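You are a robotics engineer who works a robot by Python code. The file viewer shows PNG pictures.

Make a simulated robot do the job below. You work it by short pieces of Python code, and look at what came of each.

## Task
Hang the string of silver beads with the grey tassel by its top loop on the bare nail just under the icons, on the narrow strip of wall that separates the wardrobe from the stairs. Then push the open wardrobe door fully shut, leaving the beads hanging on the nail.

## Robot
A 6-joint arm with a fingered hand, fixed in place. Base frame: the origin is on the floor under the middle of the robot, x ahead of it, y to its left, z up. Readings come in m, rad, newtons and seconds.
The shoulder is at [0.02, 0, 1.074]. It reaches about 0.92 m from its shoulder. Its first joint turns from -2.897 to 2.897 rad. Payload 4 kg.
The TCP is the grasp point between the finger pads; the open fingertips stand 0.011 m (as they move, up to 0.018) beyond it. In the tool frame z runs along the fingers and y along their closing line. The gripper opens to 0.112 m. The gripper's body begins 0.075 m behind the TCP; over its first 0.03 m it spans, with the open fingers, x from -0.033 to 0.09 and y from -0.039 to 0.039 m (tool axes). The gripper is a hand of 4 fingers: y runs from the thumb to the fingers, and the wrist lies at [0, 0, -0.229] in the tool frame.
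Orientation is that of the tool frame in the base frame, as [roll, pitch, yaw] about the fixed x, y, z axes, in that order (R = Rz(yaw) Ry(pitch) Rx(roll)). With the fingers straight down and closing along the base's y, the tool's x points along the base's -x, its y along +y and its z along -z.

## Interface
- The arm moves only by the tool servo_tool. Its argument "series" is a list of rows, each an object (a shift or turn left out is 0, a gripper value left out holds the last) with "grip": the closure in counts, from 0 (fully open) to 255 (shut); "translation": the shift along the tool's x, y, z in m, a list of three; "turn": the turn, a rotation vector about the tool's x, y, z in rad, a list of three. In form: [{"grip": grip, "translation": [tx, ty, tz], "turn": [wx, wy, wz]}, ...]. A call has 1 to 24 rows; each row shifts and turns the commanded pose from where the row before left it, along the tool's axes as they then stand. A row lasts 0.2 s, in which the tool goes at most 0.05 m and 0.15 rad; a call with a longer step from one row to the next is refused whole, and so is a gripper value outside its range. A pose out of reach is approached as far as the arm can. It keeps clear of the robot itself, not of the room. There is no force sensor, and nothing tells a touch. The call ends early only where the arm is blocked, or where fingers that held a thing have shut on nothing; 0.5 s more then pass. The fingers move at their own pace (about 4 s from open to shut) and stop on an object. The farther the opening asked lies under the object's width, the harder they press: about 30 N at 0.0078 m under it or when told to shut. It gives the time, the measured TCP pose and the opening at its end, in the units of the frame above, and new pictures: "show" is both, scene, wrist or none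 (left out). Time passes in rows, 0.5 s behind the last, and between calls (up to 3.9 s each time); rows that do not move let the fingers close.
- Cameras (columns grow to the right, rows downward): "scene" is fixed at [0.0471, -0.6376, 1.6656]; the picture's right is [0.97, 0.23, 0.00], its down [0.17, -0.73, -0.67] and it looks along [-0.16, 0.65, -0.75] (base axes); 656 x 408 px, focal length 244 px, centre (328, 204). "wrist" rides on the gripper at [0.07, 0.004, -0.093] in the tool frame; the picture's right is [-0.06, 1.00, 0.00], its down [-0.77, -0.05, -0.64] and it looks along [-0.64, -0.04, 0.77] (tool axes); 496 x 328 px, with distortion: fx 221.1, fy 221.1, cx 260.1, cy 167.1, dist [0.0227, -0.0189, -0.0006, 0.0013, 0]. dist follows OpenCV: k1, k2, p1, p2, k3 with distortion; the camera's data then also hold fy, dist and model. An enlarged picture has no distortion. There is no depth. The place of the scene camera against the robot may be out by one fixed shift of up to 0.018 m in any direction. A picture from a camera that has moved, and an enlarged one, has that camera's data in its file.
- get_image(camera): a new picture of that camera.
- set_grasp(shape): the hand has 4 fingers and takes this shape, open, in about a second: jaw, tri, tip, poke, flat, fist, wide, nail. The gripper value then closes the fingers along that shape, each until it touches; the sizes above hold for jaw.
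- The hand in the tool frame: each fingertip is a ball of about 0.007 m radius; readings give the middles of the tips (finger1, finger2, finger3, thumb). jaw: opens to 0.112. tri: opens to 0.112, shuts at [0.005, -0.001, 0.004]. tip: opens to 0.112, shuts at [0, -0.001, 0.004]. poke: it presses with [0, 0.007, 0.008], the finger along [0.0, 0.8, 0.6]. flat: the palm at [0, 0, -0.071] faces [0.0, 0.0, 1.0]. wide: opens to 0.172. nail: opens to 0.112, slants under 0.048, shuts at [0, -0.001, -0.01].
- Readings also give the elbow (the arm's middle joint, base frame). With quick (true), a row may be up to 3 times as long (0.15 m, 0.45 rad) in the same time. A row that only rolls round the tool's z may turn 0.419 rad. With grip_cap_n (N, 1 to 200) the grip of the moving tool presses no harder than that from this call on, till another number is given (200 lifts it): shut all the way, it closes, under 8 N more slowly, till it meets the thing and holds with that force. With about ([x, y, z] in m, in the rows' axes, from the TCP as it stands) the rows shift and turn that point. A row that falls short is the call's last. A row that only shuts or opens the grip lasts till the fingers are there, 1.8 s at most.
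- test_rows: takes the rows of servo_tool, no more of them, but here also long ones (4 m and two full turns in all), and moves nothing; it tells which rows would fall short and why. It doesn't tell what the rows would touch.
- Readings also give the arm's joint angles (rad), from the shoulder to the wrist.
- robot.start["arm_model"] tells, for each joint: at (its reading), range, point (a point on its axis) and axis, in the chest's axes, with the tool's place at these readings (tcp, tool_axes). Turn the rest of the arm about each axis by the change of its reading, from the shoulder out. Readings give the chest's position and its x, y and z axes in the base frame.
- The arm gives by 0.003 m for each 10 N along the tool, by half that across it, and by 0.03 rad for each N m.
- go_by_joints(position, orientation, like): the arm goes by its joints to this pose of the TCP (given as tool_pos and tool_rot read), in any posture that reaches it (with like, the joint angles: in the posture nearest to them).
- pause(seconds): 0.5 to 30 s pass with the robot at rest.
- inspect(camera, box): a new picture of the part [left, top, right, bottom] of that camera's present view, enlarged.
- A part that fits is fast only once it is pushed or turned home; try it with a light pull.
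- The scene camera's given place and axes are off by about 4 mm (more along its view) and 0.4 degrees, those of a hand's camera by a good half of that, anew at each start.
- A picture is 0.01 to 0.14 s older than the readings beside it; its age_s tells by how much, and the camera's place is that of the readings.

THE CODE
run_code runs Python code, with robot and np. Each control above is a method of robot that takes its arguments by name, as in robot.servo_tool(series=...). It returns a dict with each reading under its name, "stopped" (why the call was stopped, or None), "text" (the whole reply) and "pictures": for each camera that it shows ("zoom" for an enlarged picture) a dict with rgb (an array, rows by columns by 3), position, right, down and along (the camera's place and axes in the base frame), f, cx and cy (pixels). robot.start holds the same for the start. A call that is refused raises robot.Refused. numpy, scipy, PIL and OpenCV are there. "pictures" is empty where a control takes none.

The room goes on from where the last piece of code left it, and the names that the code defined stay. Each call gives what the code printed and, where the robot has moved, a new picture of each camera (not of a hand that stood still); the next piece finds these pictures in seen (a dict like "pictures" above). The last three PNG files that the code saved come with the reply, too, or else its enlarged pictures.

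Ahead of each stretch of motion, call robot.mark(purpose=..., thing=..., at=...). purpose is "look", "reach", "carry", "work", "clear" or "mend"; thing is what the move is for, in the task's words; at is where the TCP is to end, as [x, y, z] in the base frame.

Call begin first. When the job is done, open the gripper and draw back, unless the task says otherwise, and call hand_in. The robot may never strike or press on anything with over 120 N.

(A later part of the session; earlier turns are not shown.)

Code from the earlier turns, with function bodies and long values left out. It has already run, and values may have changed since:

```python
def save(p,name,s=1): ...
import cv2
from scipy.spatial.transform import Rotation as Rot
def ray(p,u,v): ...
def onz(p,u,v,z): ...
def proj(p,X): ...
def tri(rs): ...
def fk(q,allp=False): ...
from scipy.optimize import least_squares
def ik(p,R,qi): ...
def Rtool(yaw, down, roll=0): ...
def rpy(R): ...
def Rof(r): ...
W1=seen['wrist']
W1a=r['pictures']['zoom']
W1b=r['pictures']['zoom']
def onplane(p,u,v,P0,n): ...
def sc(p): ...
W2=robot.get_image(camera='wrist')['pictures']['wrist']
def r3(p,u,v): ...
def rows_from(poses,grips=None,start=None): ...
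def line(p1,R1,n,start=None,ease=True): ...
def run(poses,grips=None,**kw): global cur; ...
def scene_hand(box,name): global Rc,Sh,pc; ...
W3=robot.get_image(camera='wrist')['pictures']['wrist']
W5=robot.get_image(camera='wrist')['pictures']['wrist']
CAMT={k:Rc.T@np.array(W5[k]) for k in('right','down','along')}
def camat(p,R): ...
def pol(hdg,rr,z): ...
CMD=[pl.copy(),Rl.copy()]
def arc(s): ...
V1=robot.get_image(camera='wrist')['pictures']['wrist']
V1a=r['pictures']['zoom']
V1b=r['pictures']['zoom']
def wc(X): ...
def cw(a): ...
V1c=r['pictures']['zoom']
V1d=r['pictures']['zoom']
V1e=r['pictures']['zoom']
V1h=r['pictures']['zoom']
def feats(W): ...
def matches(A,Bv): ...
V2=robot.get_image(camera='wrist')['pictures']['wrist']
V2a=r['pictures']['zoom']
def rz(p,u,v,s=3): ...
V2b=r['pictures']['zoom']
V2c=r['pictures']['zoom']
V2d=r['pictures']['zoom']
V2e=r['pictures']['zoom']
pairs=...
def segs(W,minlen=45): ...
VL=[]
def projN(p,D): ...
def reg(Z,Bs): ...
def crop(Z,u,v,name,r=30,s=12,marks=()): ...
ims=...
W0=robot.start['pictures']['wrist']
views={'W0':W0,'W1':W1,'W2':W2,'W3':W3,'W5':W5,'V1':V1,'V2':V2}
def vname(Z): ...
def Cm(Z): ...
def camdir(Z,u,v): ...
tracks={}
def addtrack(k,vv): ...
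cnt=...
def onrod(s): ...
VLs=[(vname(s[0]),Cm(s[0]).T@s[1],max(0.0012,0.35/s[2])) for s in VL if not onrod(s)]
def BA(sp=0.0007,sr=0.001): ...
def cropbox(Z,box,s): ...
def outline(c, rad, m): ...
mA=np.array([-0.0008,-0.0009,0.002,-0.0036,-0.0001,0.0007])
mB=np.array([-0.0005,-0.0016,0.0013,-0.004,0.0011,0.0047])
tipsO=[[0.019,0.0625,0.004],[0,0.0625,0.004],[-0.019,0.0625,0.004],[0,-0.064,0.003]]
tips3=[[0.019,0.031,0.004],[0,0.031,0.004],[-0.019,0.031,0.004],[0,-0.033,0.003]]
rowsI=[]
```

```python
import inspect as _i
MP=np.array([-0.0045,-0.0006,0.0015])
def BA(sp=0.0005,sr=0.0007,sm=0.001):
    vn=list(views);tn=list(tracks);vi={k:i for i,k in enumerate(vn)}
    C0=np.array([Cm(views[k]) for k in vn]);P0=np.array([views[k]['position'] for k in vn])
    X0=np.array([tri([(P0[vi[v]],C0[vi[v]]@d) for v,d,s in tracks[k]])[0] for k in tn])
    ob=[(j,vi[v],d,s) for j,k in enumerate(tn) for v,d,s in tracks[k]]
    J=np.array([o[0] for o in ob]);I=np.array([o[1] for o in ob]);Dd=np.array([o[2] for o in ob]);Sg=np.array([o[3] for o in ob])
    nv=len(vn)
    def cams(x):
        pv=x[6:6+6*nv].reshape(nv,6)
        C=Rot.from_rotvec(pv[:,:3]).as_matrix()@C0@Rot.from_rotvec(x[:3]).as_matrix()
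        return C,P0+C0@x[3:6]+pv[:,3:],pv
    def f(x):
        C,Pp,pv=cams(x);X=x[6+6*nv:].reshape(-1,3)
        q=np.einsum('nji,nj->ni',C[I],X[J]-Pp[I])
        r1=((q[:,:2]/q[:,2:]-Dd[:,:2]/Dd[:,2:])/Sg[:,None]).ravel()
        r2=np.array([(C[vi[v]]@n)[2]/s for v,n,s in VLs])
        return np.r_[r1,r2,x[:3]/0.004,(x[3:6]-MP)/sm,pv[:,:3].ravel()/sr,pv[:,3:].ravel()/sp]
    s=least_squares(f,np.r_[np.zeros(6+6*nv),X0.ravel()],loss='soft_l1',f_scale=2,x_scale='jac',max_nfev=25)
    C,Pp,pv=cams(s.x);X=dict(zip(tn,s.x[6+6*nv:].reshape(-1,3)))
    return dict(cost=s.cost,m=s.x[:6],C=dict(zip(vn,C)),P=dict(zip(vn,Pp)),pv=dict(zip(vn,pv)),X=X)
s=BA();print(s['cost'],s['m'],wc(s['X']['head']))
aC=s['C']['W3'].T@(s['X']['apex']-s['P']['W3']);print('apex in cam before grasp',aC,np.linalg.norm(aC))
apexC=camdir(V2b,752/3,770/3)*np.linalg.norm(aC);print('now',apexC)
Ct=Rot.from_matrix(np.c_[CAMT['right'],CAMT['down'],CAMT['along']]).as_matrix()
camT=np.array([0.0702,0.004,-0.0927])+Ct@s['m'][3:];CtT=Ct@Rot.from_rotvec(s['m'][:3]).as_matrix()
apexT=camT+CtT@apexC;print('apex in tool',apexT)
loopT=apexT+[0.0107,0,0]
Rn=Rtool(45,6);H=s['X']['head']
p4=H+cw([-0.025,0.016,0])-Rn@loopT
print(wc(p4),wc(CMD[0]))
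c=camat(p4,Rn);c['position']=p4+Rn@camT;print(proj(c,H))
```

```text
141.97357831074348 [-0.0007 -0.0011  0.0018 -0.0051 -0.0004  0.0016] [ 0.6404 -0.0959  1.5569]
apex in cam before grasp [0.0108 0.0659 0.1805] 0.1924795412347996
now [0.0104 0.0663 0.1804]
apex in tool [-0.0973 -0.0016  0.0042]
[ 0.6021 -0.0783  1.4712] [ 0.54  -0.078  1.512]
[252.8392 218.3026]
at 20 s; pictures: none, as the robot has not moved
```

```python
p4=H+cw([-0.025,0.017,0])-Rn@loopT
robot.mark(purpose='carry',thing='string of silver beads',at=p4.tolist())
run(line(p4,Rn,6))
V3=robot.get_image(camera='wrist')['pictures']['wrist']
r=robot.inspect(camera='wrist',box=[231,205,314,260]); V3b=r['pictures']['zoom'];save(V3b,'a.png',3)
r=robot.inspect(camera='wrist',box=[185,200,351,310]); V3c=r['pictures']['zoom'];save(V3c,'b.png',3)
r=robot.inspect(camera='wrist',box=[0,0,290,192]); V3e=r['pictures']['zoom']
r=robot.inspect(camera='wrist',box=[0,100,200,232]); V3g=r['pictures']['zoom'];save(V3g,'c.png',3)
r=robot.inspect(camera='wrist',box=[248,0,496,164]); V3f=r['pictures']['zoom']
print(V3['position'],V3b['position'])
```

```text
time: 21.5
tool_pos: [0.4814, 0.3718, 1.469]
tool_rot: [3.105, 1.464, -2.393]
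finger_gap: 0.0041
shape: jaw
fingertips: [[0.0193, 0.005, 0.0044], [-0.0001, 0.0065, 0.0036], [-0.0192, 0.005, 0.0044], [0.0001, -0.0089, 0.0012]]
joint angles: [-0.567, 0.075, 0.0, 1.501, -0.218, 0.101, -1.569]
elbow: [0.0748, 0.0357, 1.4597]
joints allow a turn about the tool's z of: [4.538, -1.396]
chest position: [-0.0004, 0.0007, 1.0748]
chest axes: [[1.0, 0.0, 0.0], [0.0, 1.0, 0.0], [0.0, 0.0, 1.0]]
stopped None err [ 0.001   0.0007 -0.0022] [0.     0.002  0.0039]
[0.4058 0.3032 1.4085] [0.4058 0.3032 1.4085]
at 21 s; pictures: scene, wrist, a.png, b.png, c.png
```

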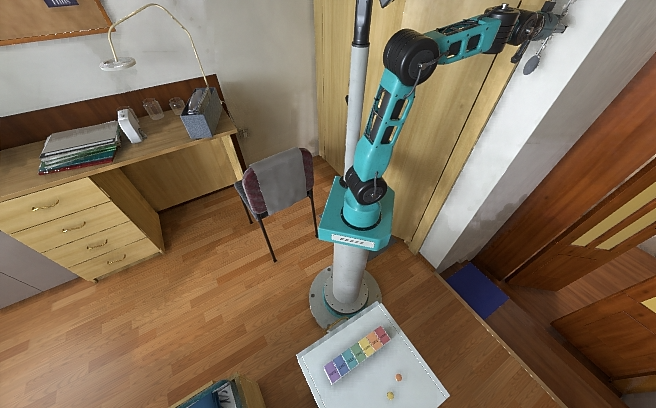

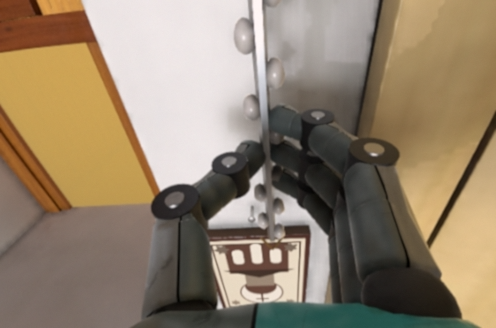

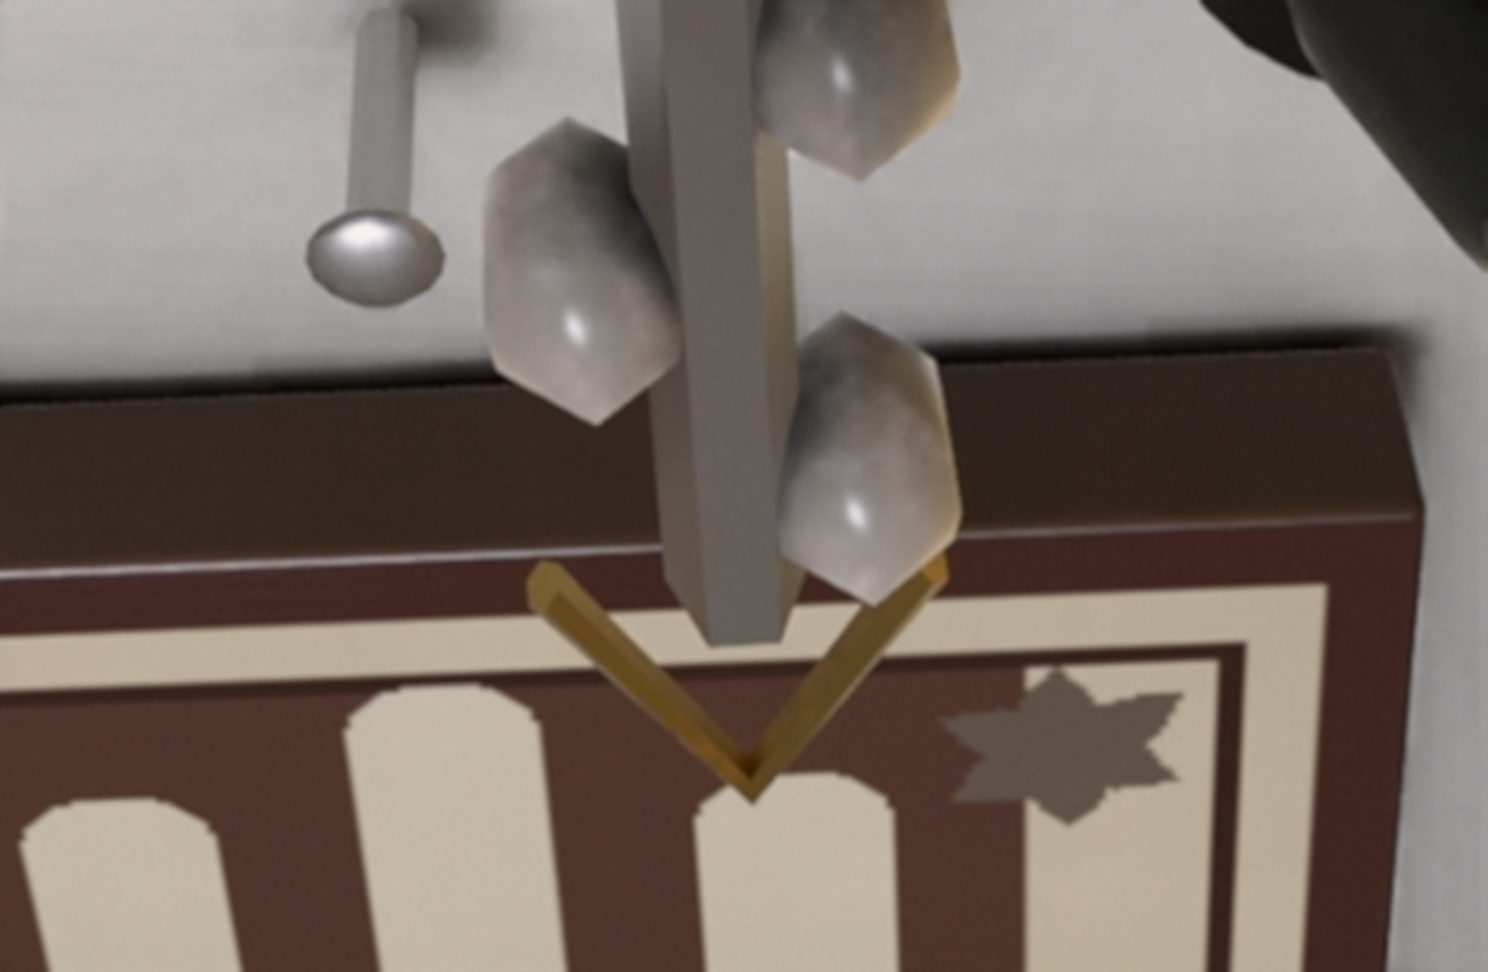

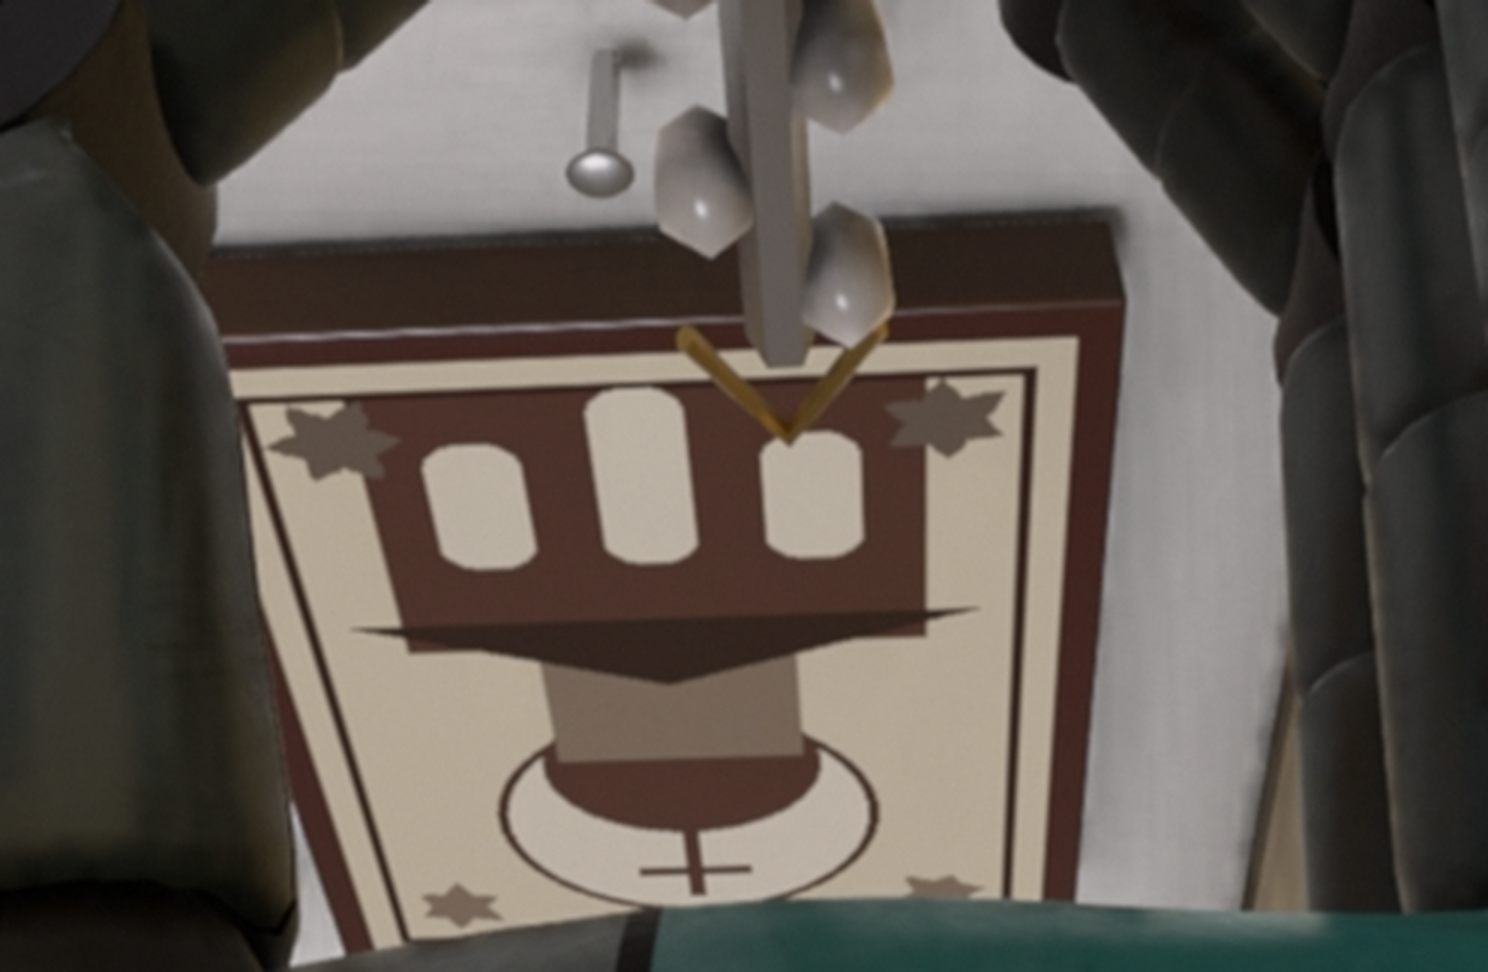

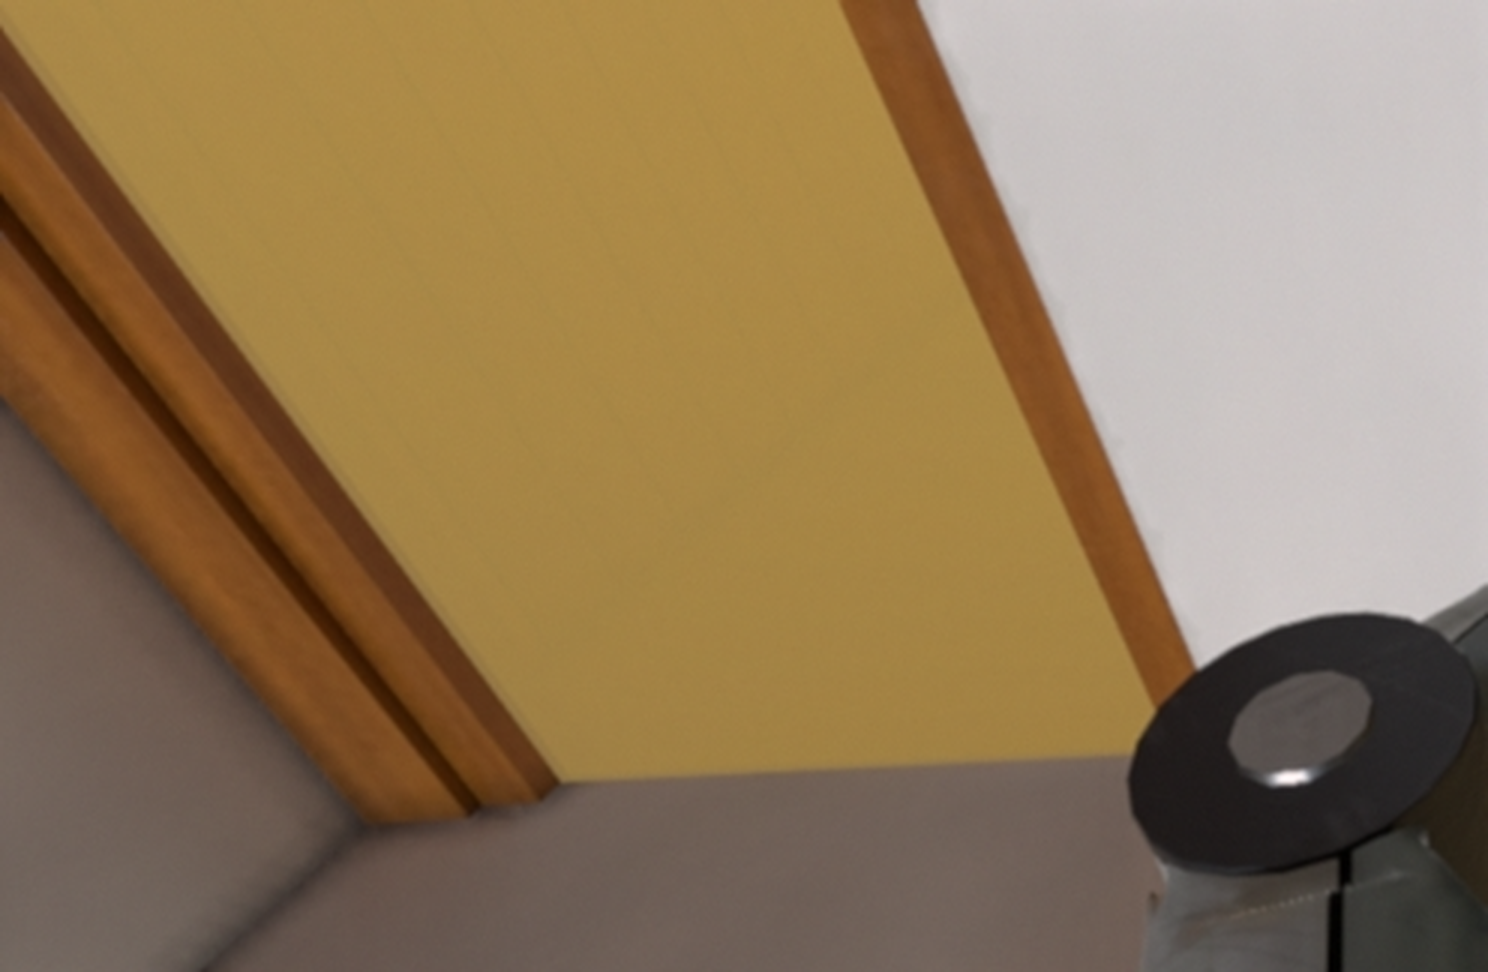

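```python
views['V3']=V3
def addobs(k,Z,u,v,sg=0.5): tracks.setdefault(k,[]).append((vname(Z),camdir(Z,u/3,v/3),sg/Z['f']))
addobs('head',V3b,375.5,258)
addobs('icon_line',V3c,241,402)
addobs('towerL',V3c,558,763);addobs('towerR',V3c,804,754);addobs('cross',V3c,696,870.5)
addobs('frame1',V3g,562,782,1);addobs('frame2',V3g,474,810,1)
for k,vv in {'foot':[(V1a,1077,400),(V2a,740,492),(V3b,387,22)],
 'roofL':[(V1c,671,657),(V3c,409,654)],'roofR':[(V1c,1242,785),(V3c,926,636),(V2c,941,461)],
 'rooftop':[(V1c,912,764),(V2c,719,523),(V3c,668,685)],
 'starL':[(V1c,766,413),(V3c,334,442)],'starTL':[(V2c,545,773),(V3c,461,906)]}.items():
    for a in vv: addobs(k,*a,sg=2 if k=='foot' else 0.6)
for W in (V3e,V3f,V3g,V3c):
    VLs+=[('V3',Cm(W).T@s_[1],max(0.0012,0.35/s_[2])) for s_ in segs(W,70) if abs(s_[1][2])<0.02 and not onrod(s_)]
for sp,sr in [(0.0001,0.0002),(0.0015,0.002),(0.0005,0.0007)]:
    s=BA(sp,sr);print(sp,sr,'cost',s['cost'],'mount',s['m'])
    for k in('V1','V2','V3'): print('  ',k,s['pv'][k])
    La=np.linalg.norm(s['X']['apex']-s['P']['W3'])
    ap=s['P']['V3']+s['C']['V3']@camdir(V3b,752/3,777/3)*(La-0.0002)
    print(' La',La,'head',wc(s['X']['head']),'foot',wc(s['X']['foot']),'apex-head',wc(ap-s['X']['head']))
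```

```text
0.0001 0.0002 cost 184.87049144114127 mount [-0.0005 -0.0024  0.0013 -0.0057  0.0002  0.0018]
   V1 [ 0.0002  0.      0.     -0.     -0.      0.    ]
   V2 [-0.0002 -0.     -0.0002  0.0005 -0.0001 -0.0001]
   V3 [ 0.0001  0.      0.0001 -0.0003  0.0002  0.0001]
 La 0.19273565428798703 head [ 0.6399 -0.0972  1.5571] foot [ 0.6564 -0.0972  1.5568] apex-head [-0.0248  0.0175  0.0084]
0.0015 0.002 cost 142.14994324336453 mount [-0.0005 -0.0012  0.0021 -0.0045 -0.0006  0.0016]
   V1 [ 0.0014  0.0002  0.0009 -0.0002 -0.0002 -0.0003]
   V2 [-0.0007 -0.0009 -0.0008  0.0007 -0.0002 -0.0002]
   V3 [ 0.0003  0.001  -0.0001 -0.0004  0.0004  0.0005]
 La 0.19204444435267007 head [ 0.64   -0.0957  1.5563] foot [ 0.6564 -0.0957  1.556 ] apex-head [-0.0248  0.0176  0.0084]
0.0005 0.0007 cost 151.4743784829177 mount [-0.0005 -0.0017  0.0019 -0.0049 -0.0004  0.0015]
   V1 [ 0.0008  0.0001  0.0003 -0.0002 -0.0001 -0.0001]
   V2 [-0.0007 -0.0007 -0.0004  0.0007 -0.0002 -0.0002]
   V3 [ 0.0003  0.0006  0.0001 -0.0004  0.0004  0.0003]
 La 0.19250884477938746 head [ 0.6399 -0.0962  1.5565] foot [ 0.6564 -0.0961  1.5562] apex-head [-0.0247  0.0176  0.0086]
at 21 s; pictures: none, as the robot has not moved
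```

```python
La=0.1923;H=s['X']['head'];M=s['m'];XS=s['X']
p5=CMD[0]+cw([0.018,-0.0176,0.0022])
robot.mark(purpose='carry',thing='string of silver beads',at=p5.tolist())
run(line(p5,Rn,4))
def look():
    r=robot.inspect(camera='wrist',box=[231,205,314,260]); a=r['pictures']['zoom'];save(a,'a.png',3)
    r=robot.inspect(camera='wrist',box=[185,200,351,310]); b=r['pictures']['zoom'];save(b,'b.png',3)
    C=Cm(a)@Rot.from_rotvec(M[:3]).as_matrix();Pp=a['position']+Cm(a)@M[3:]
    print('by pose apex-head',wc(Pp+C@camdir(V3b,752/3,777/3)*La-H))
    for k in('head','foot'):
        d=C.T@(XS[k]-Pp);print(k,3*(a['cx']+a['f']*d[0]/d[2]),3*(a['cy']+a['f']*d[1]/d[2]))
    return a,b
V4b,V4c=look()
```

```text
time: 22.6
tool_pos: [0.5063, 0.3695, 1.472]
tool_rot: [3.107, 1.465, -2.393]
finger_gap: 0.0022
shape: jaw
fingertips: [[0.0193, 0.005, 0.0044], [-0.0001, 0.0065, 0.0036], [-0.0192, 0.005, 0.0044], [0.0006, -0.0102, 0.0037]]
joint angles: [-0.52, 0.134, 0.0, 1.421, -0.265, 0.122, -1.562]
elbow: [0.0997, 0.046, 1.4542]
joints allow a turn about the tool's z of: [4.538, -1.396]
chest position: [-0.0004, 0.0007, 1.0748]
chest axes: [[1.0, 0.0, 0.0], [0.0, 1.0, 0.0], [0.0, 0.0, 1.0]]
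stopped None err [ 0.0007 -0.0019 -0.0014] [0.002  0.001  0.0039]
by pose apex-head [-0.005  -0.0004  0.0114]
head 747.9412492443062 525.5905068664715
foot 734.9659001348898 249.53565227528068
at 23 s; pictures: scene, wrist, a.png, b.png
```

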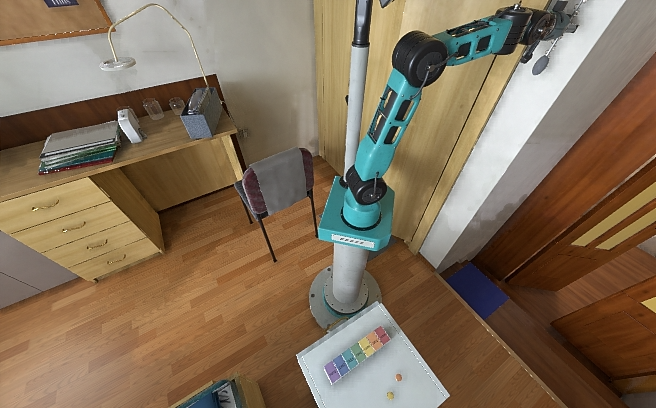

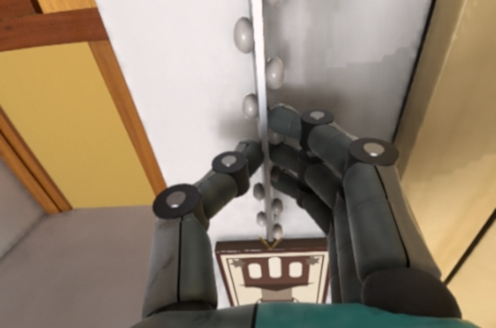

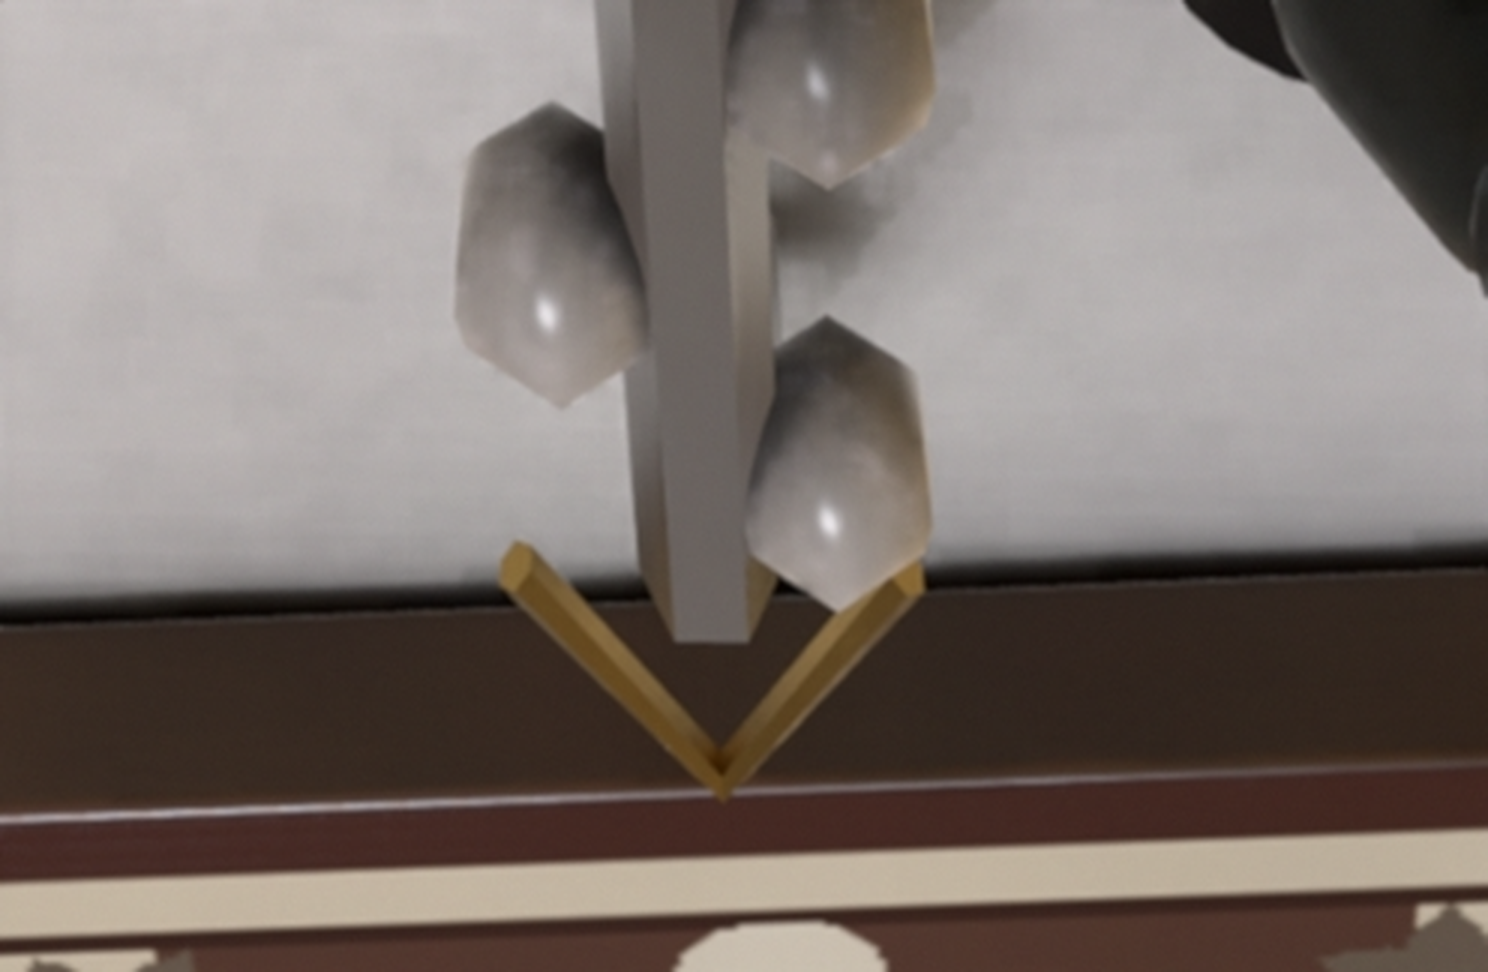

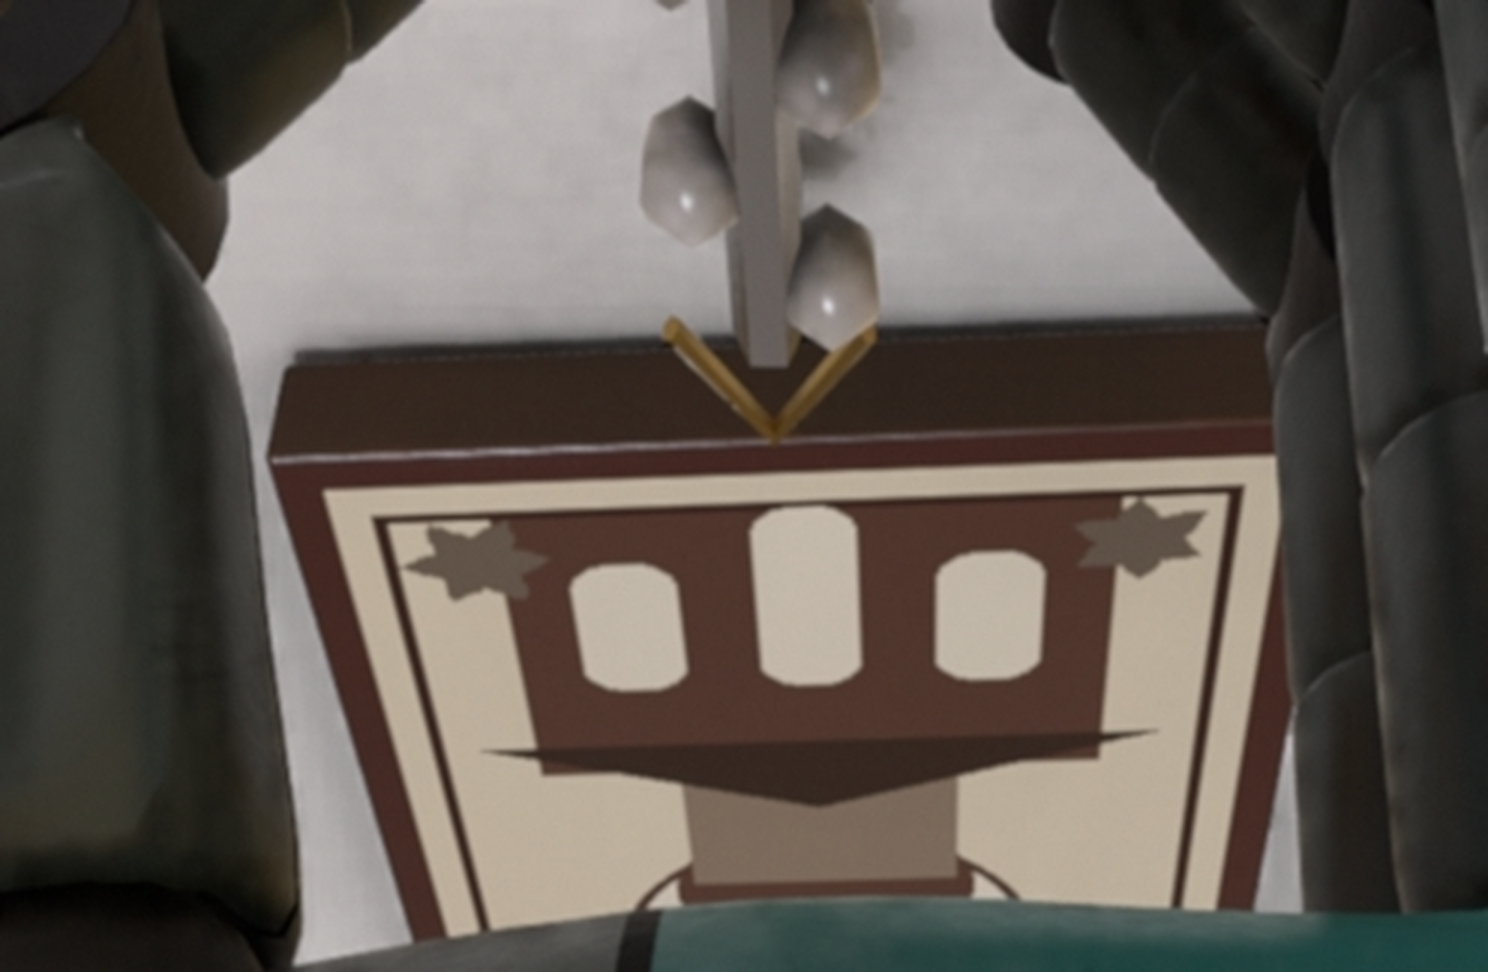

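```python
r=robot.inspect(camera='wrist',box=[180,80,346,190]); V4h=r['pictures']['zoom'];save(V4h,'a.png',3)
r=robot.inspect(camera='scene',box=[500,0,630,82]); S4=r['pictures']['zoom'];save(S4,'b.png',2)
def pnp(obs,Za,apex):
    C0=Cm(Za)@Rot.from_rotvec(M[:3]).as_matrix();P0=Za['position']+Cm(Za)@M[3:]
    def f(x):
        C=Rot.from_rotvec(x[:3]).as_matrix()@C0;out=[]
        for k,Z,u,v in obs:
            q=C.T@(XS[k]-P0-x[3:]);d=camdir(Z,u/3,v/3);out+=list((q[:2]/q[2]-d[:2]/d[2])*Z['f']/0.5)
        return np.r_[out,x[:3]/0.0007,x[3:]/0.0007]
    so=least_squares(f,np.zeros(6),x_scale=0.001);C=Rot.from_rotvec(so.x[:3]).as_matrix()@C0;Pp=P0+so.x[3:]
    off=wc(Pp+C@camdir(Za,apex[0]/3,apex[1]/3)*La-H);print('corr',so.x,'cost',round(so.cost,1),'apex-head',off)
    for k in('head','foot'):
        d=C.T@(XS[k]-Pp);print(k,3*(Za['cx']+Za['f']*d[0]/d[2]),3*(Za['cy']+Za['f']*d[1]/d[2]))
    return off
off=pnp([('icon_in',V4c,322,490),('icon_line',V4c,378,520),('icon_out',V4c,270,461),('roofL',V4c,542,775),('roofR',V4c,1099,757),('rooftop',V4c,820,807),('towerL',V4c,695,885),('towerR',V4c,956,877),('starL',V4c,479,562)],V4b,(722,776))
```

```text
corr [ 0.0014 -0.0003  0.0006 -0.0011 -0.0017  0.0001] cost 22.1 apex-head [-0.007  -0.0023  0.0115]
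head 757.0057760174028 484.3605664274221
foot 743.2951885289247 213.25392294210312
at 23 s; pictures: a.png, b.png
```

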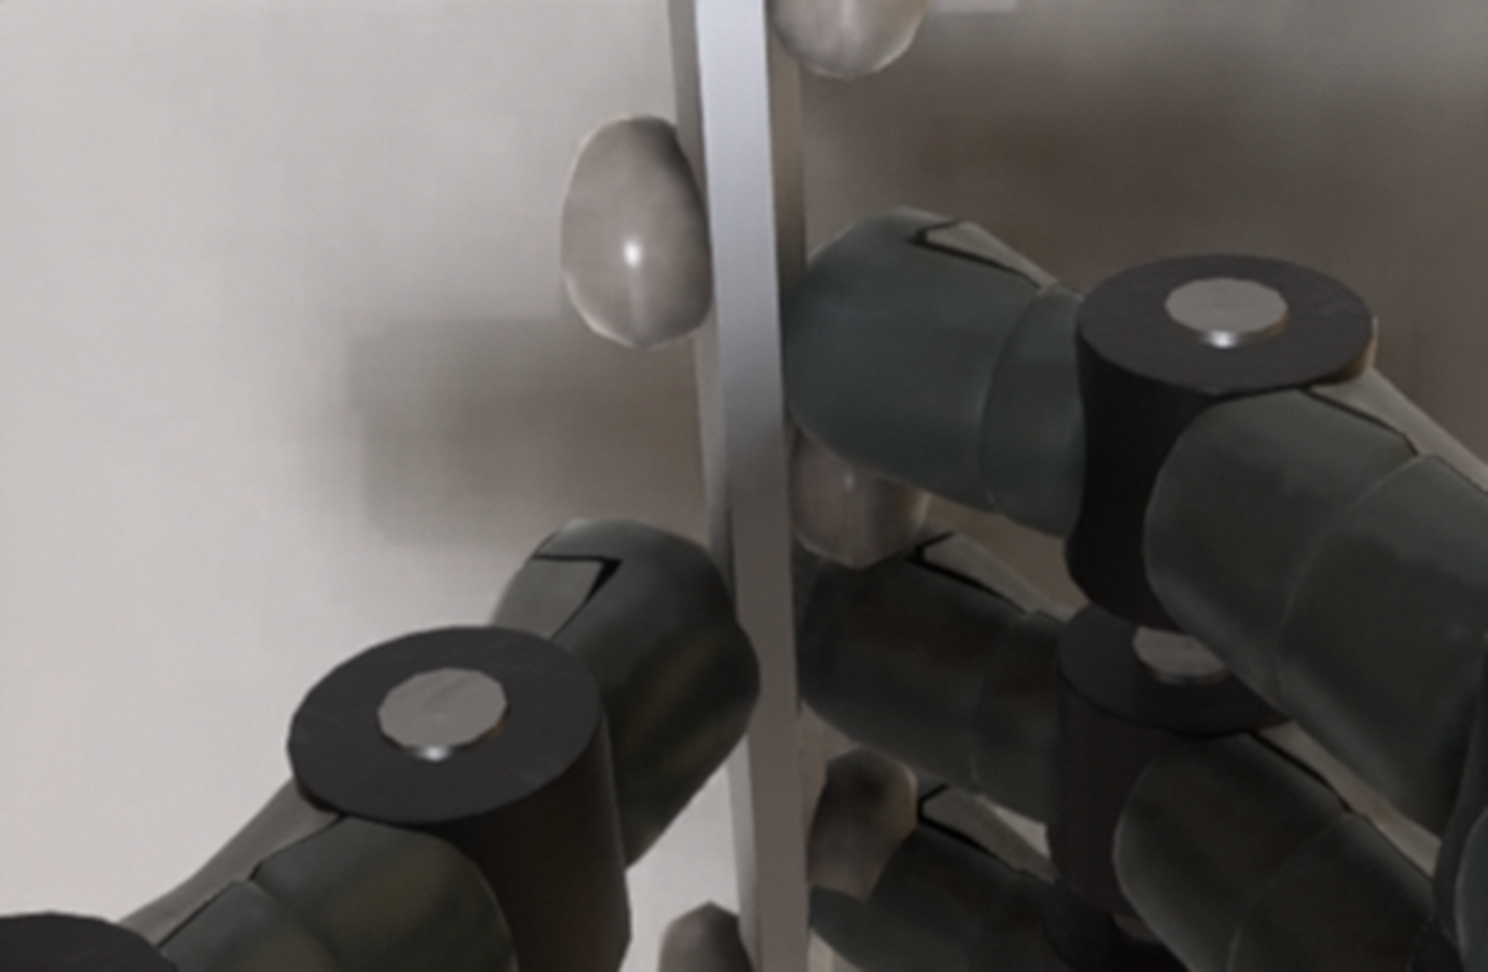

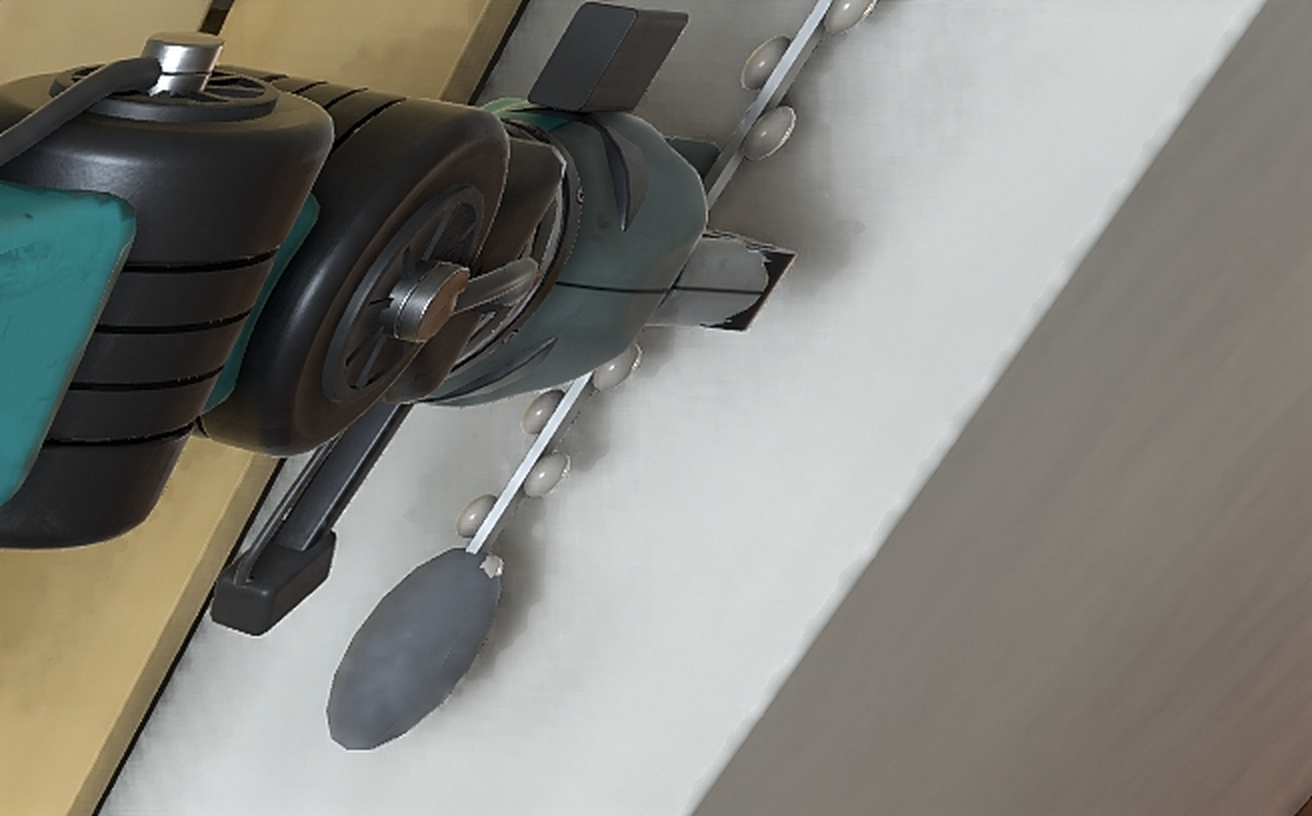

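```python
a_,b_=look();print(a_['position'],V4b['position'],V4h['position'])
views['V4']=V4b
for k,Z,u,v in [('icon_in',V4c,322,490),('icon_line',V4c,378,520),('icon_out',V4c,270,461),('roofL',V4c,542,775),('roofR',V4c,1099,757),('rooftop',V4c,820,807),('towerL',V4c,695,885),('towerR',V4c,956,877),('starL',V4c,479,562)]: addobs(k,Z,u,v)
addobs('starR',V3b,1063,745,1);addobs('starR',V4c,1140,538);addobs('lineR',V3b,1233,651,1);addobs('lineR',V4c,1238,489)
s=BA(0.001,0.0012);print('cost',s['cost'],'mount',s['m'])
for k in('V1','V2','V3','V4'): print('  ',k,s['pv'][k])
La=np.linalg.norm(s['X']['apex']-s['P']['W3'])-0.0002
ap=s['P']['V4']+s['C']['V4']@camdir(V4b,722/3,776/3)*La
print(' La',La,'head',wc(s['X']['head']),'foot',wc(s['X']['foot']),'apex-head',wc(ap-s['X']['head']))
H=s['X']['head'];M=s['m'];XS=s['X']
print('head dia',138/3/V3b['f']*(s['C']['V3'].T@(H-s['P']['V3']))[2], 'icon',wc(XS['topR_out']-XS['icon_out']))
```

```text
by pose apex-head [-0.005  -0.0004  0.0114]
head 747.9412492443062 525.5905068664715
foot 734.9659001348898 249.53565227528068
[0.4323 0.3044 1.4118] [0.4323 0.3044 1.4118] [0.4323 0.3044 1.4118]
cost 151.11231080797688 mount [-0.0008 -0.0015  0.0023 -0.0046 -0.0007  0.0017]
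   V1 [ 0.001   0.0003  0.0004 -0.     -0.0003 -0.0002]
   V2 [-0.0012 -0.0008 -0.0007  0.0007  0.0002 -0.0002]
   V3 [-0.0001  0.0009 -0.     -0.      0.0012  0.0004]
   V4 [ 0.0011 -0.0003  0.0003 -0.0006 -0.001  -0.0001]
 La 0.19194035179465713 head [ 0.6419 -0.0957  1.5572] foot [ 0.6584 -0.0956  1.5569] apex-head [-0.008  -0.0023  0.0103]
head dia 0.006964422978887865 icon [0.0002 0.1086 0.148 ]
at 23 s; pictures: a.png, b.png
```

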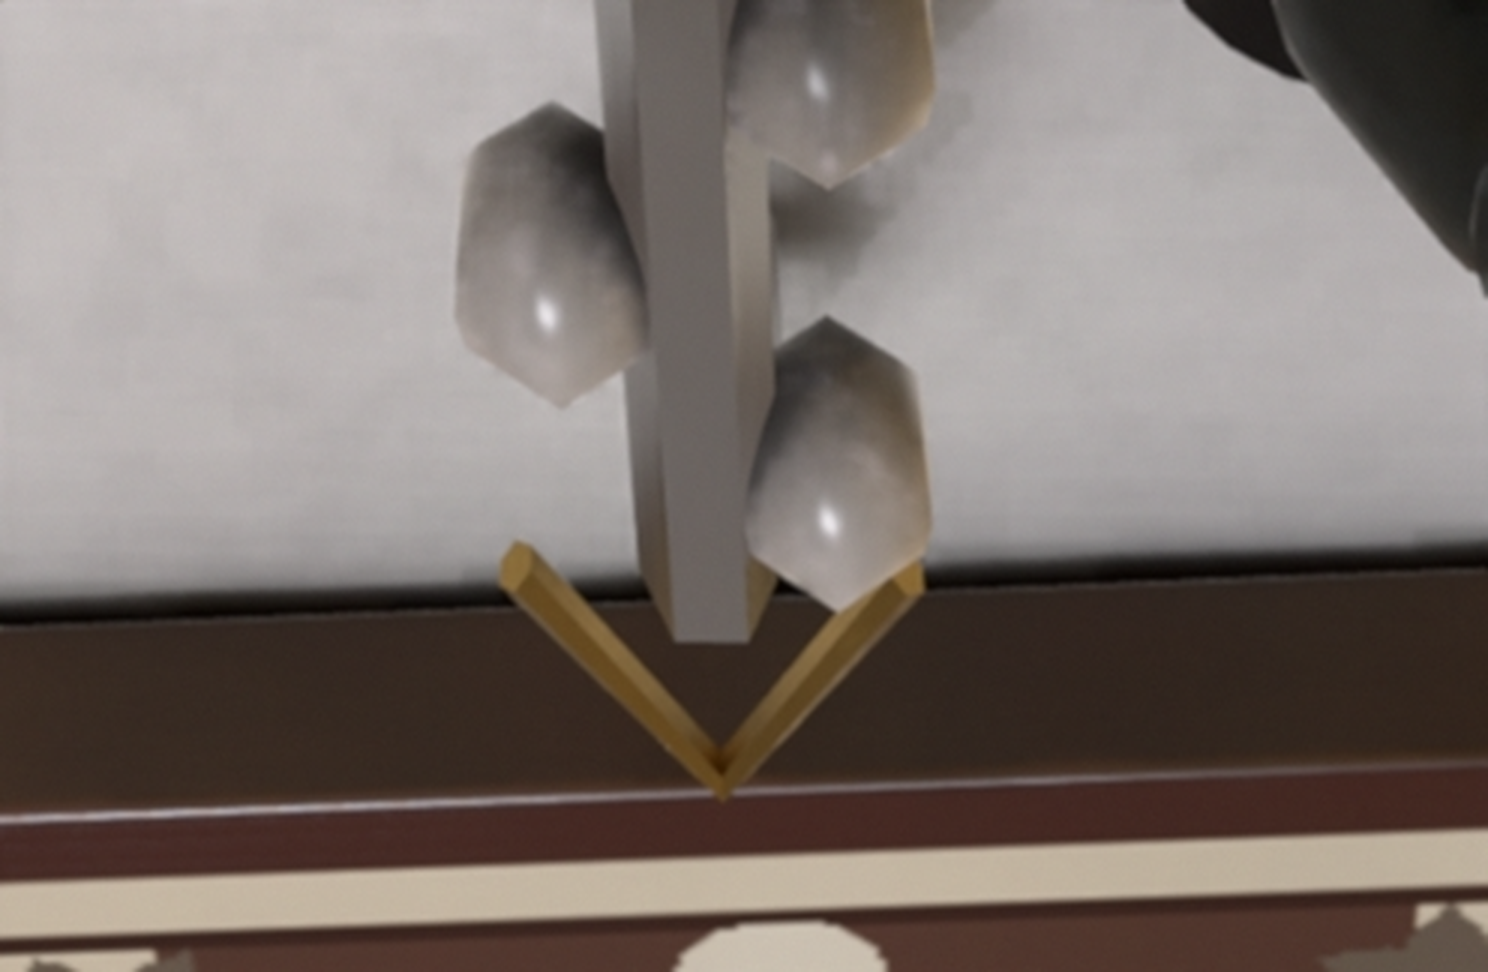

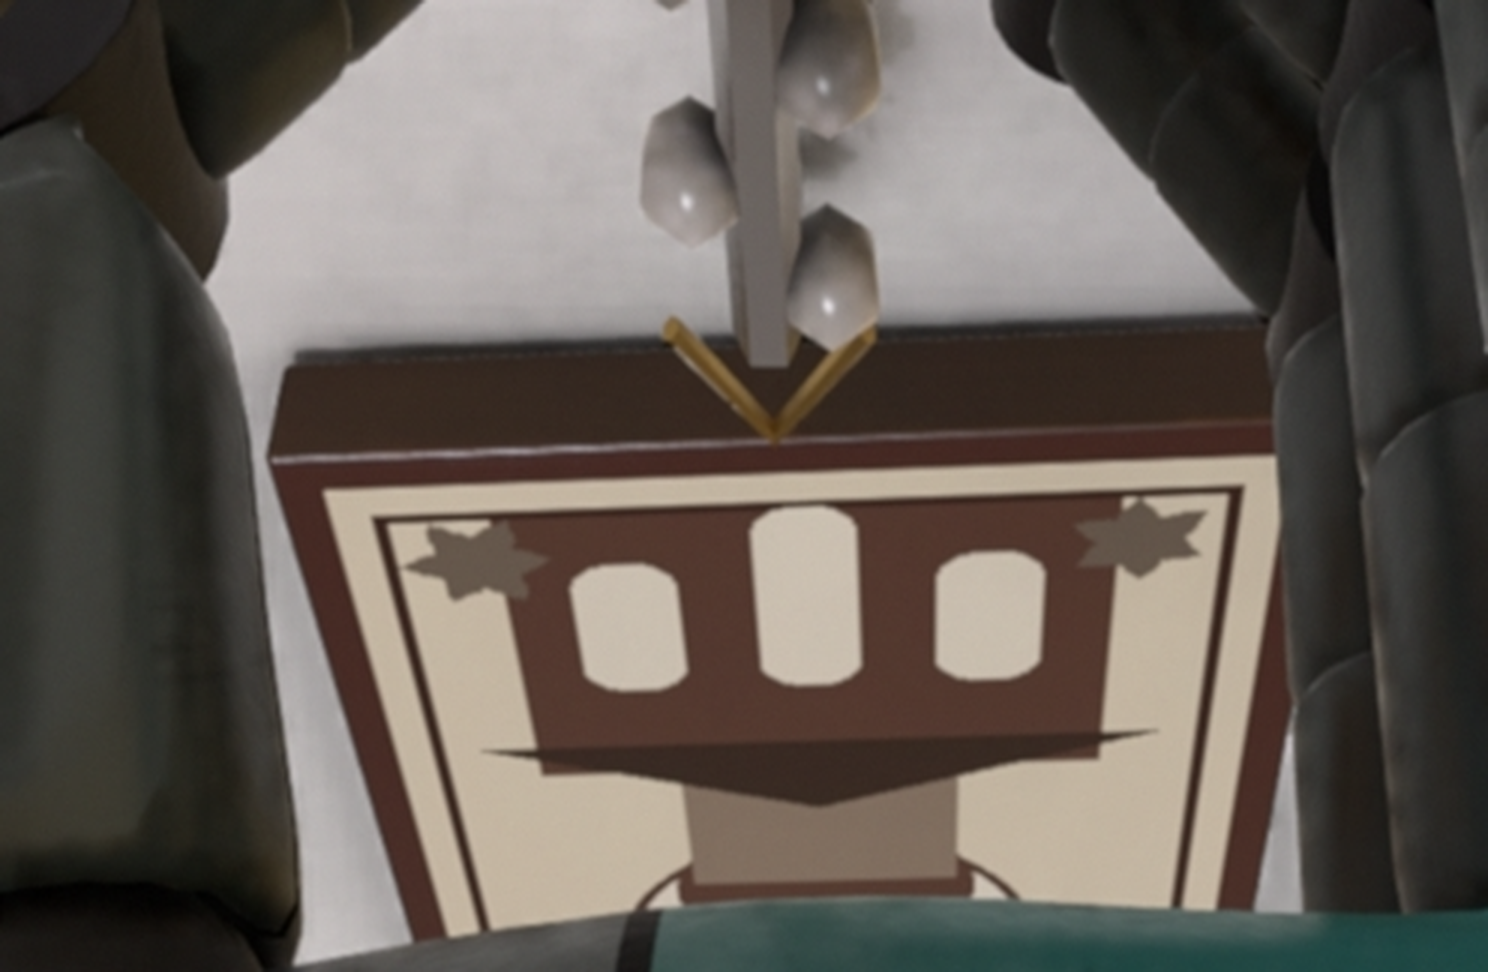

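```python
b0=CMD[0].copy()
P=[(b0+cw(a),Rn) for a in([0.0008,0.0014,0.0005],[0.002,0.0021,0.0007],[0.0045,0.0021,0.0007],[0.007,0.0021,0.0007],[0.0095,0.0021,0.0007])]
robot.mark(purpose='carry',thing='string of silver beads',at=P[-1][0].tolist())
run(P)
V5b,V5c=look()
```

```text
time: 24.0
tool_pos: [0.5116, 0.3792, 1.4719]
tool_rot: [3.108, 1.464, -2.39]
finger_gap: 0.0026
shape: jaw
fingertips: [[0.0193, 0.005, 0.0044], [-0.0001, 0.0065, 0.0036], [-0.0192, 0.005, 0.0044], [0.0006, -0.0102, 0.0037]]
joint angles: [-0.534, 0.159, 0.0, 1.384, -0.251, 0.133, -1.56]
elbow: [0.1052, 0.049, 1.4514]
joints allow a turn about the tool's z of: [4.538, -1.396]
chest position: [-0.0004, 0.0007, 1.0748]
chest axes: [[1.0, 0.0, 0.0], [0.0, 1.0, 0.0], [0.0, 0.0, 1.0]]
stopped None err [ 0.0008 -0.0004 -0.0022] [0.     0.002  0.0036]
by pose apex-head [0.0013 0.001  0.0114]
head 721.4849034966119 641.309184370397
foot 709.47980515001 346.62041768677284
at 24 s; pictures: scene, wrist, a.png, b.png
```

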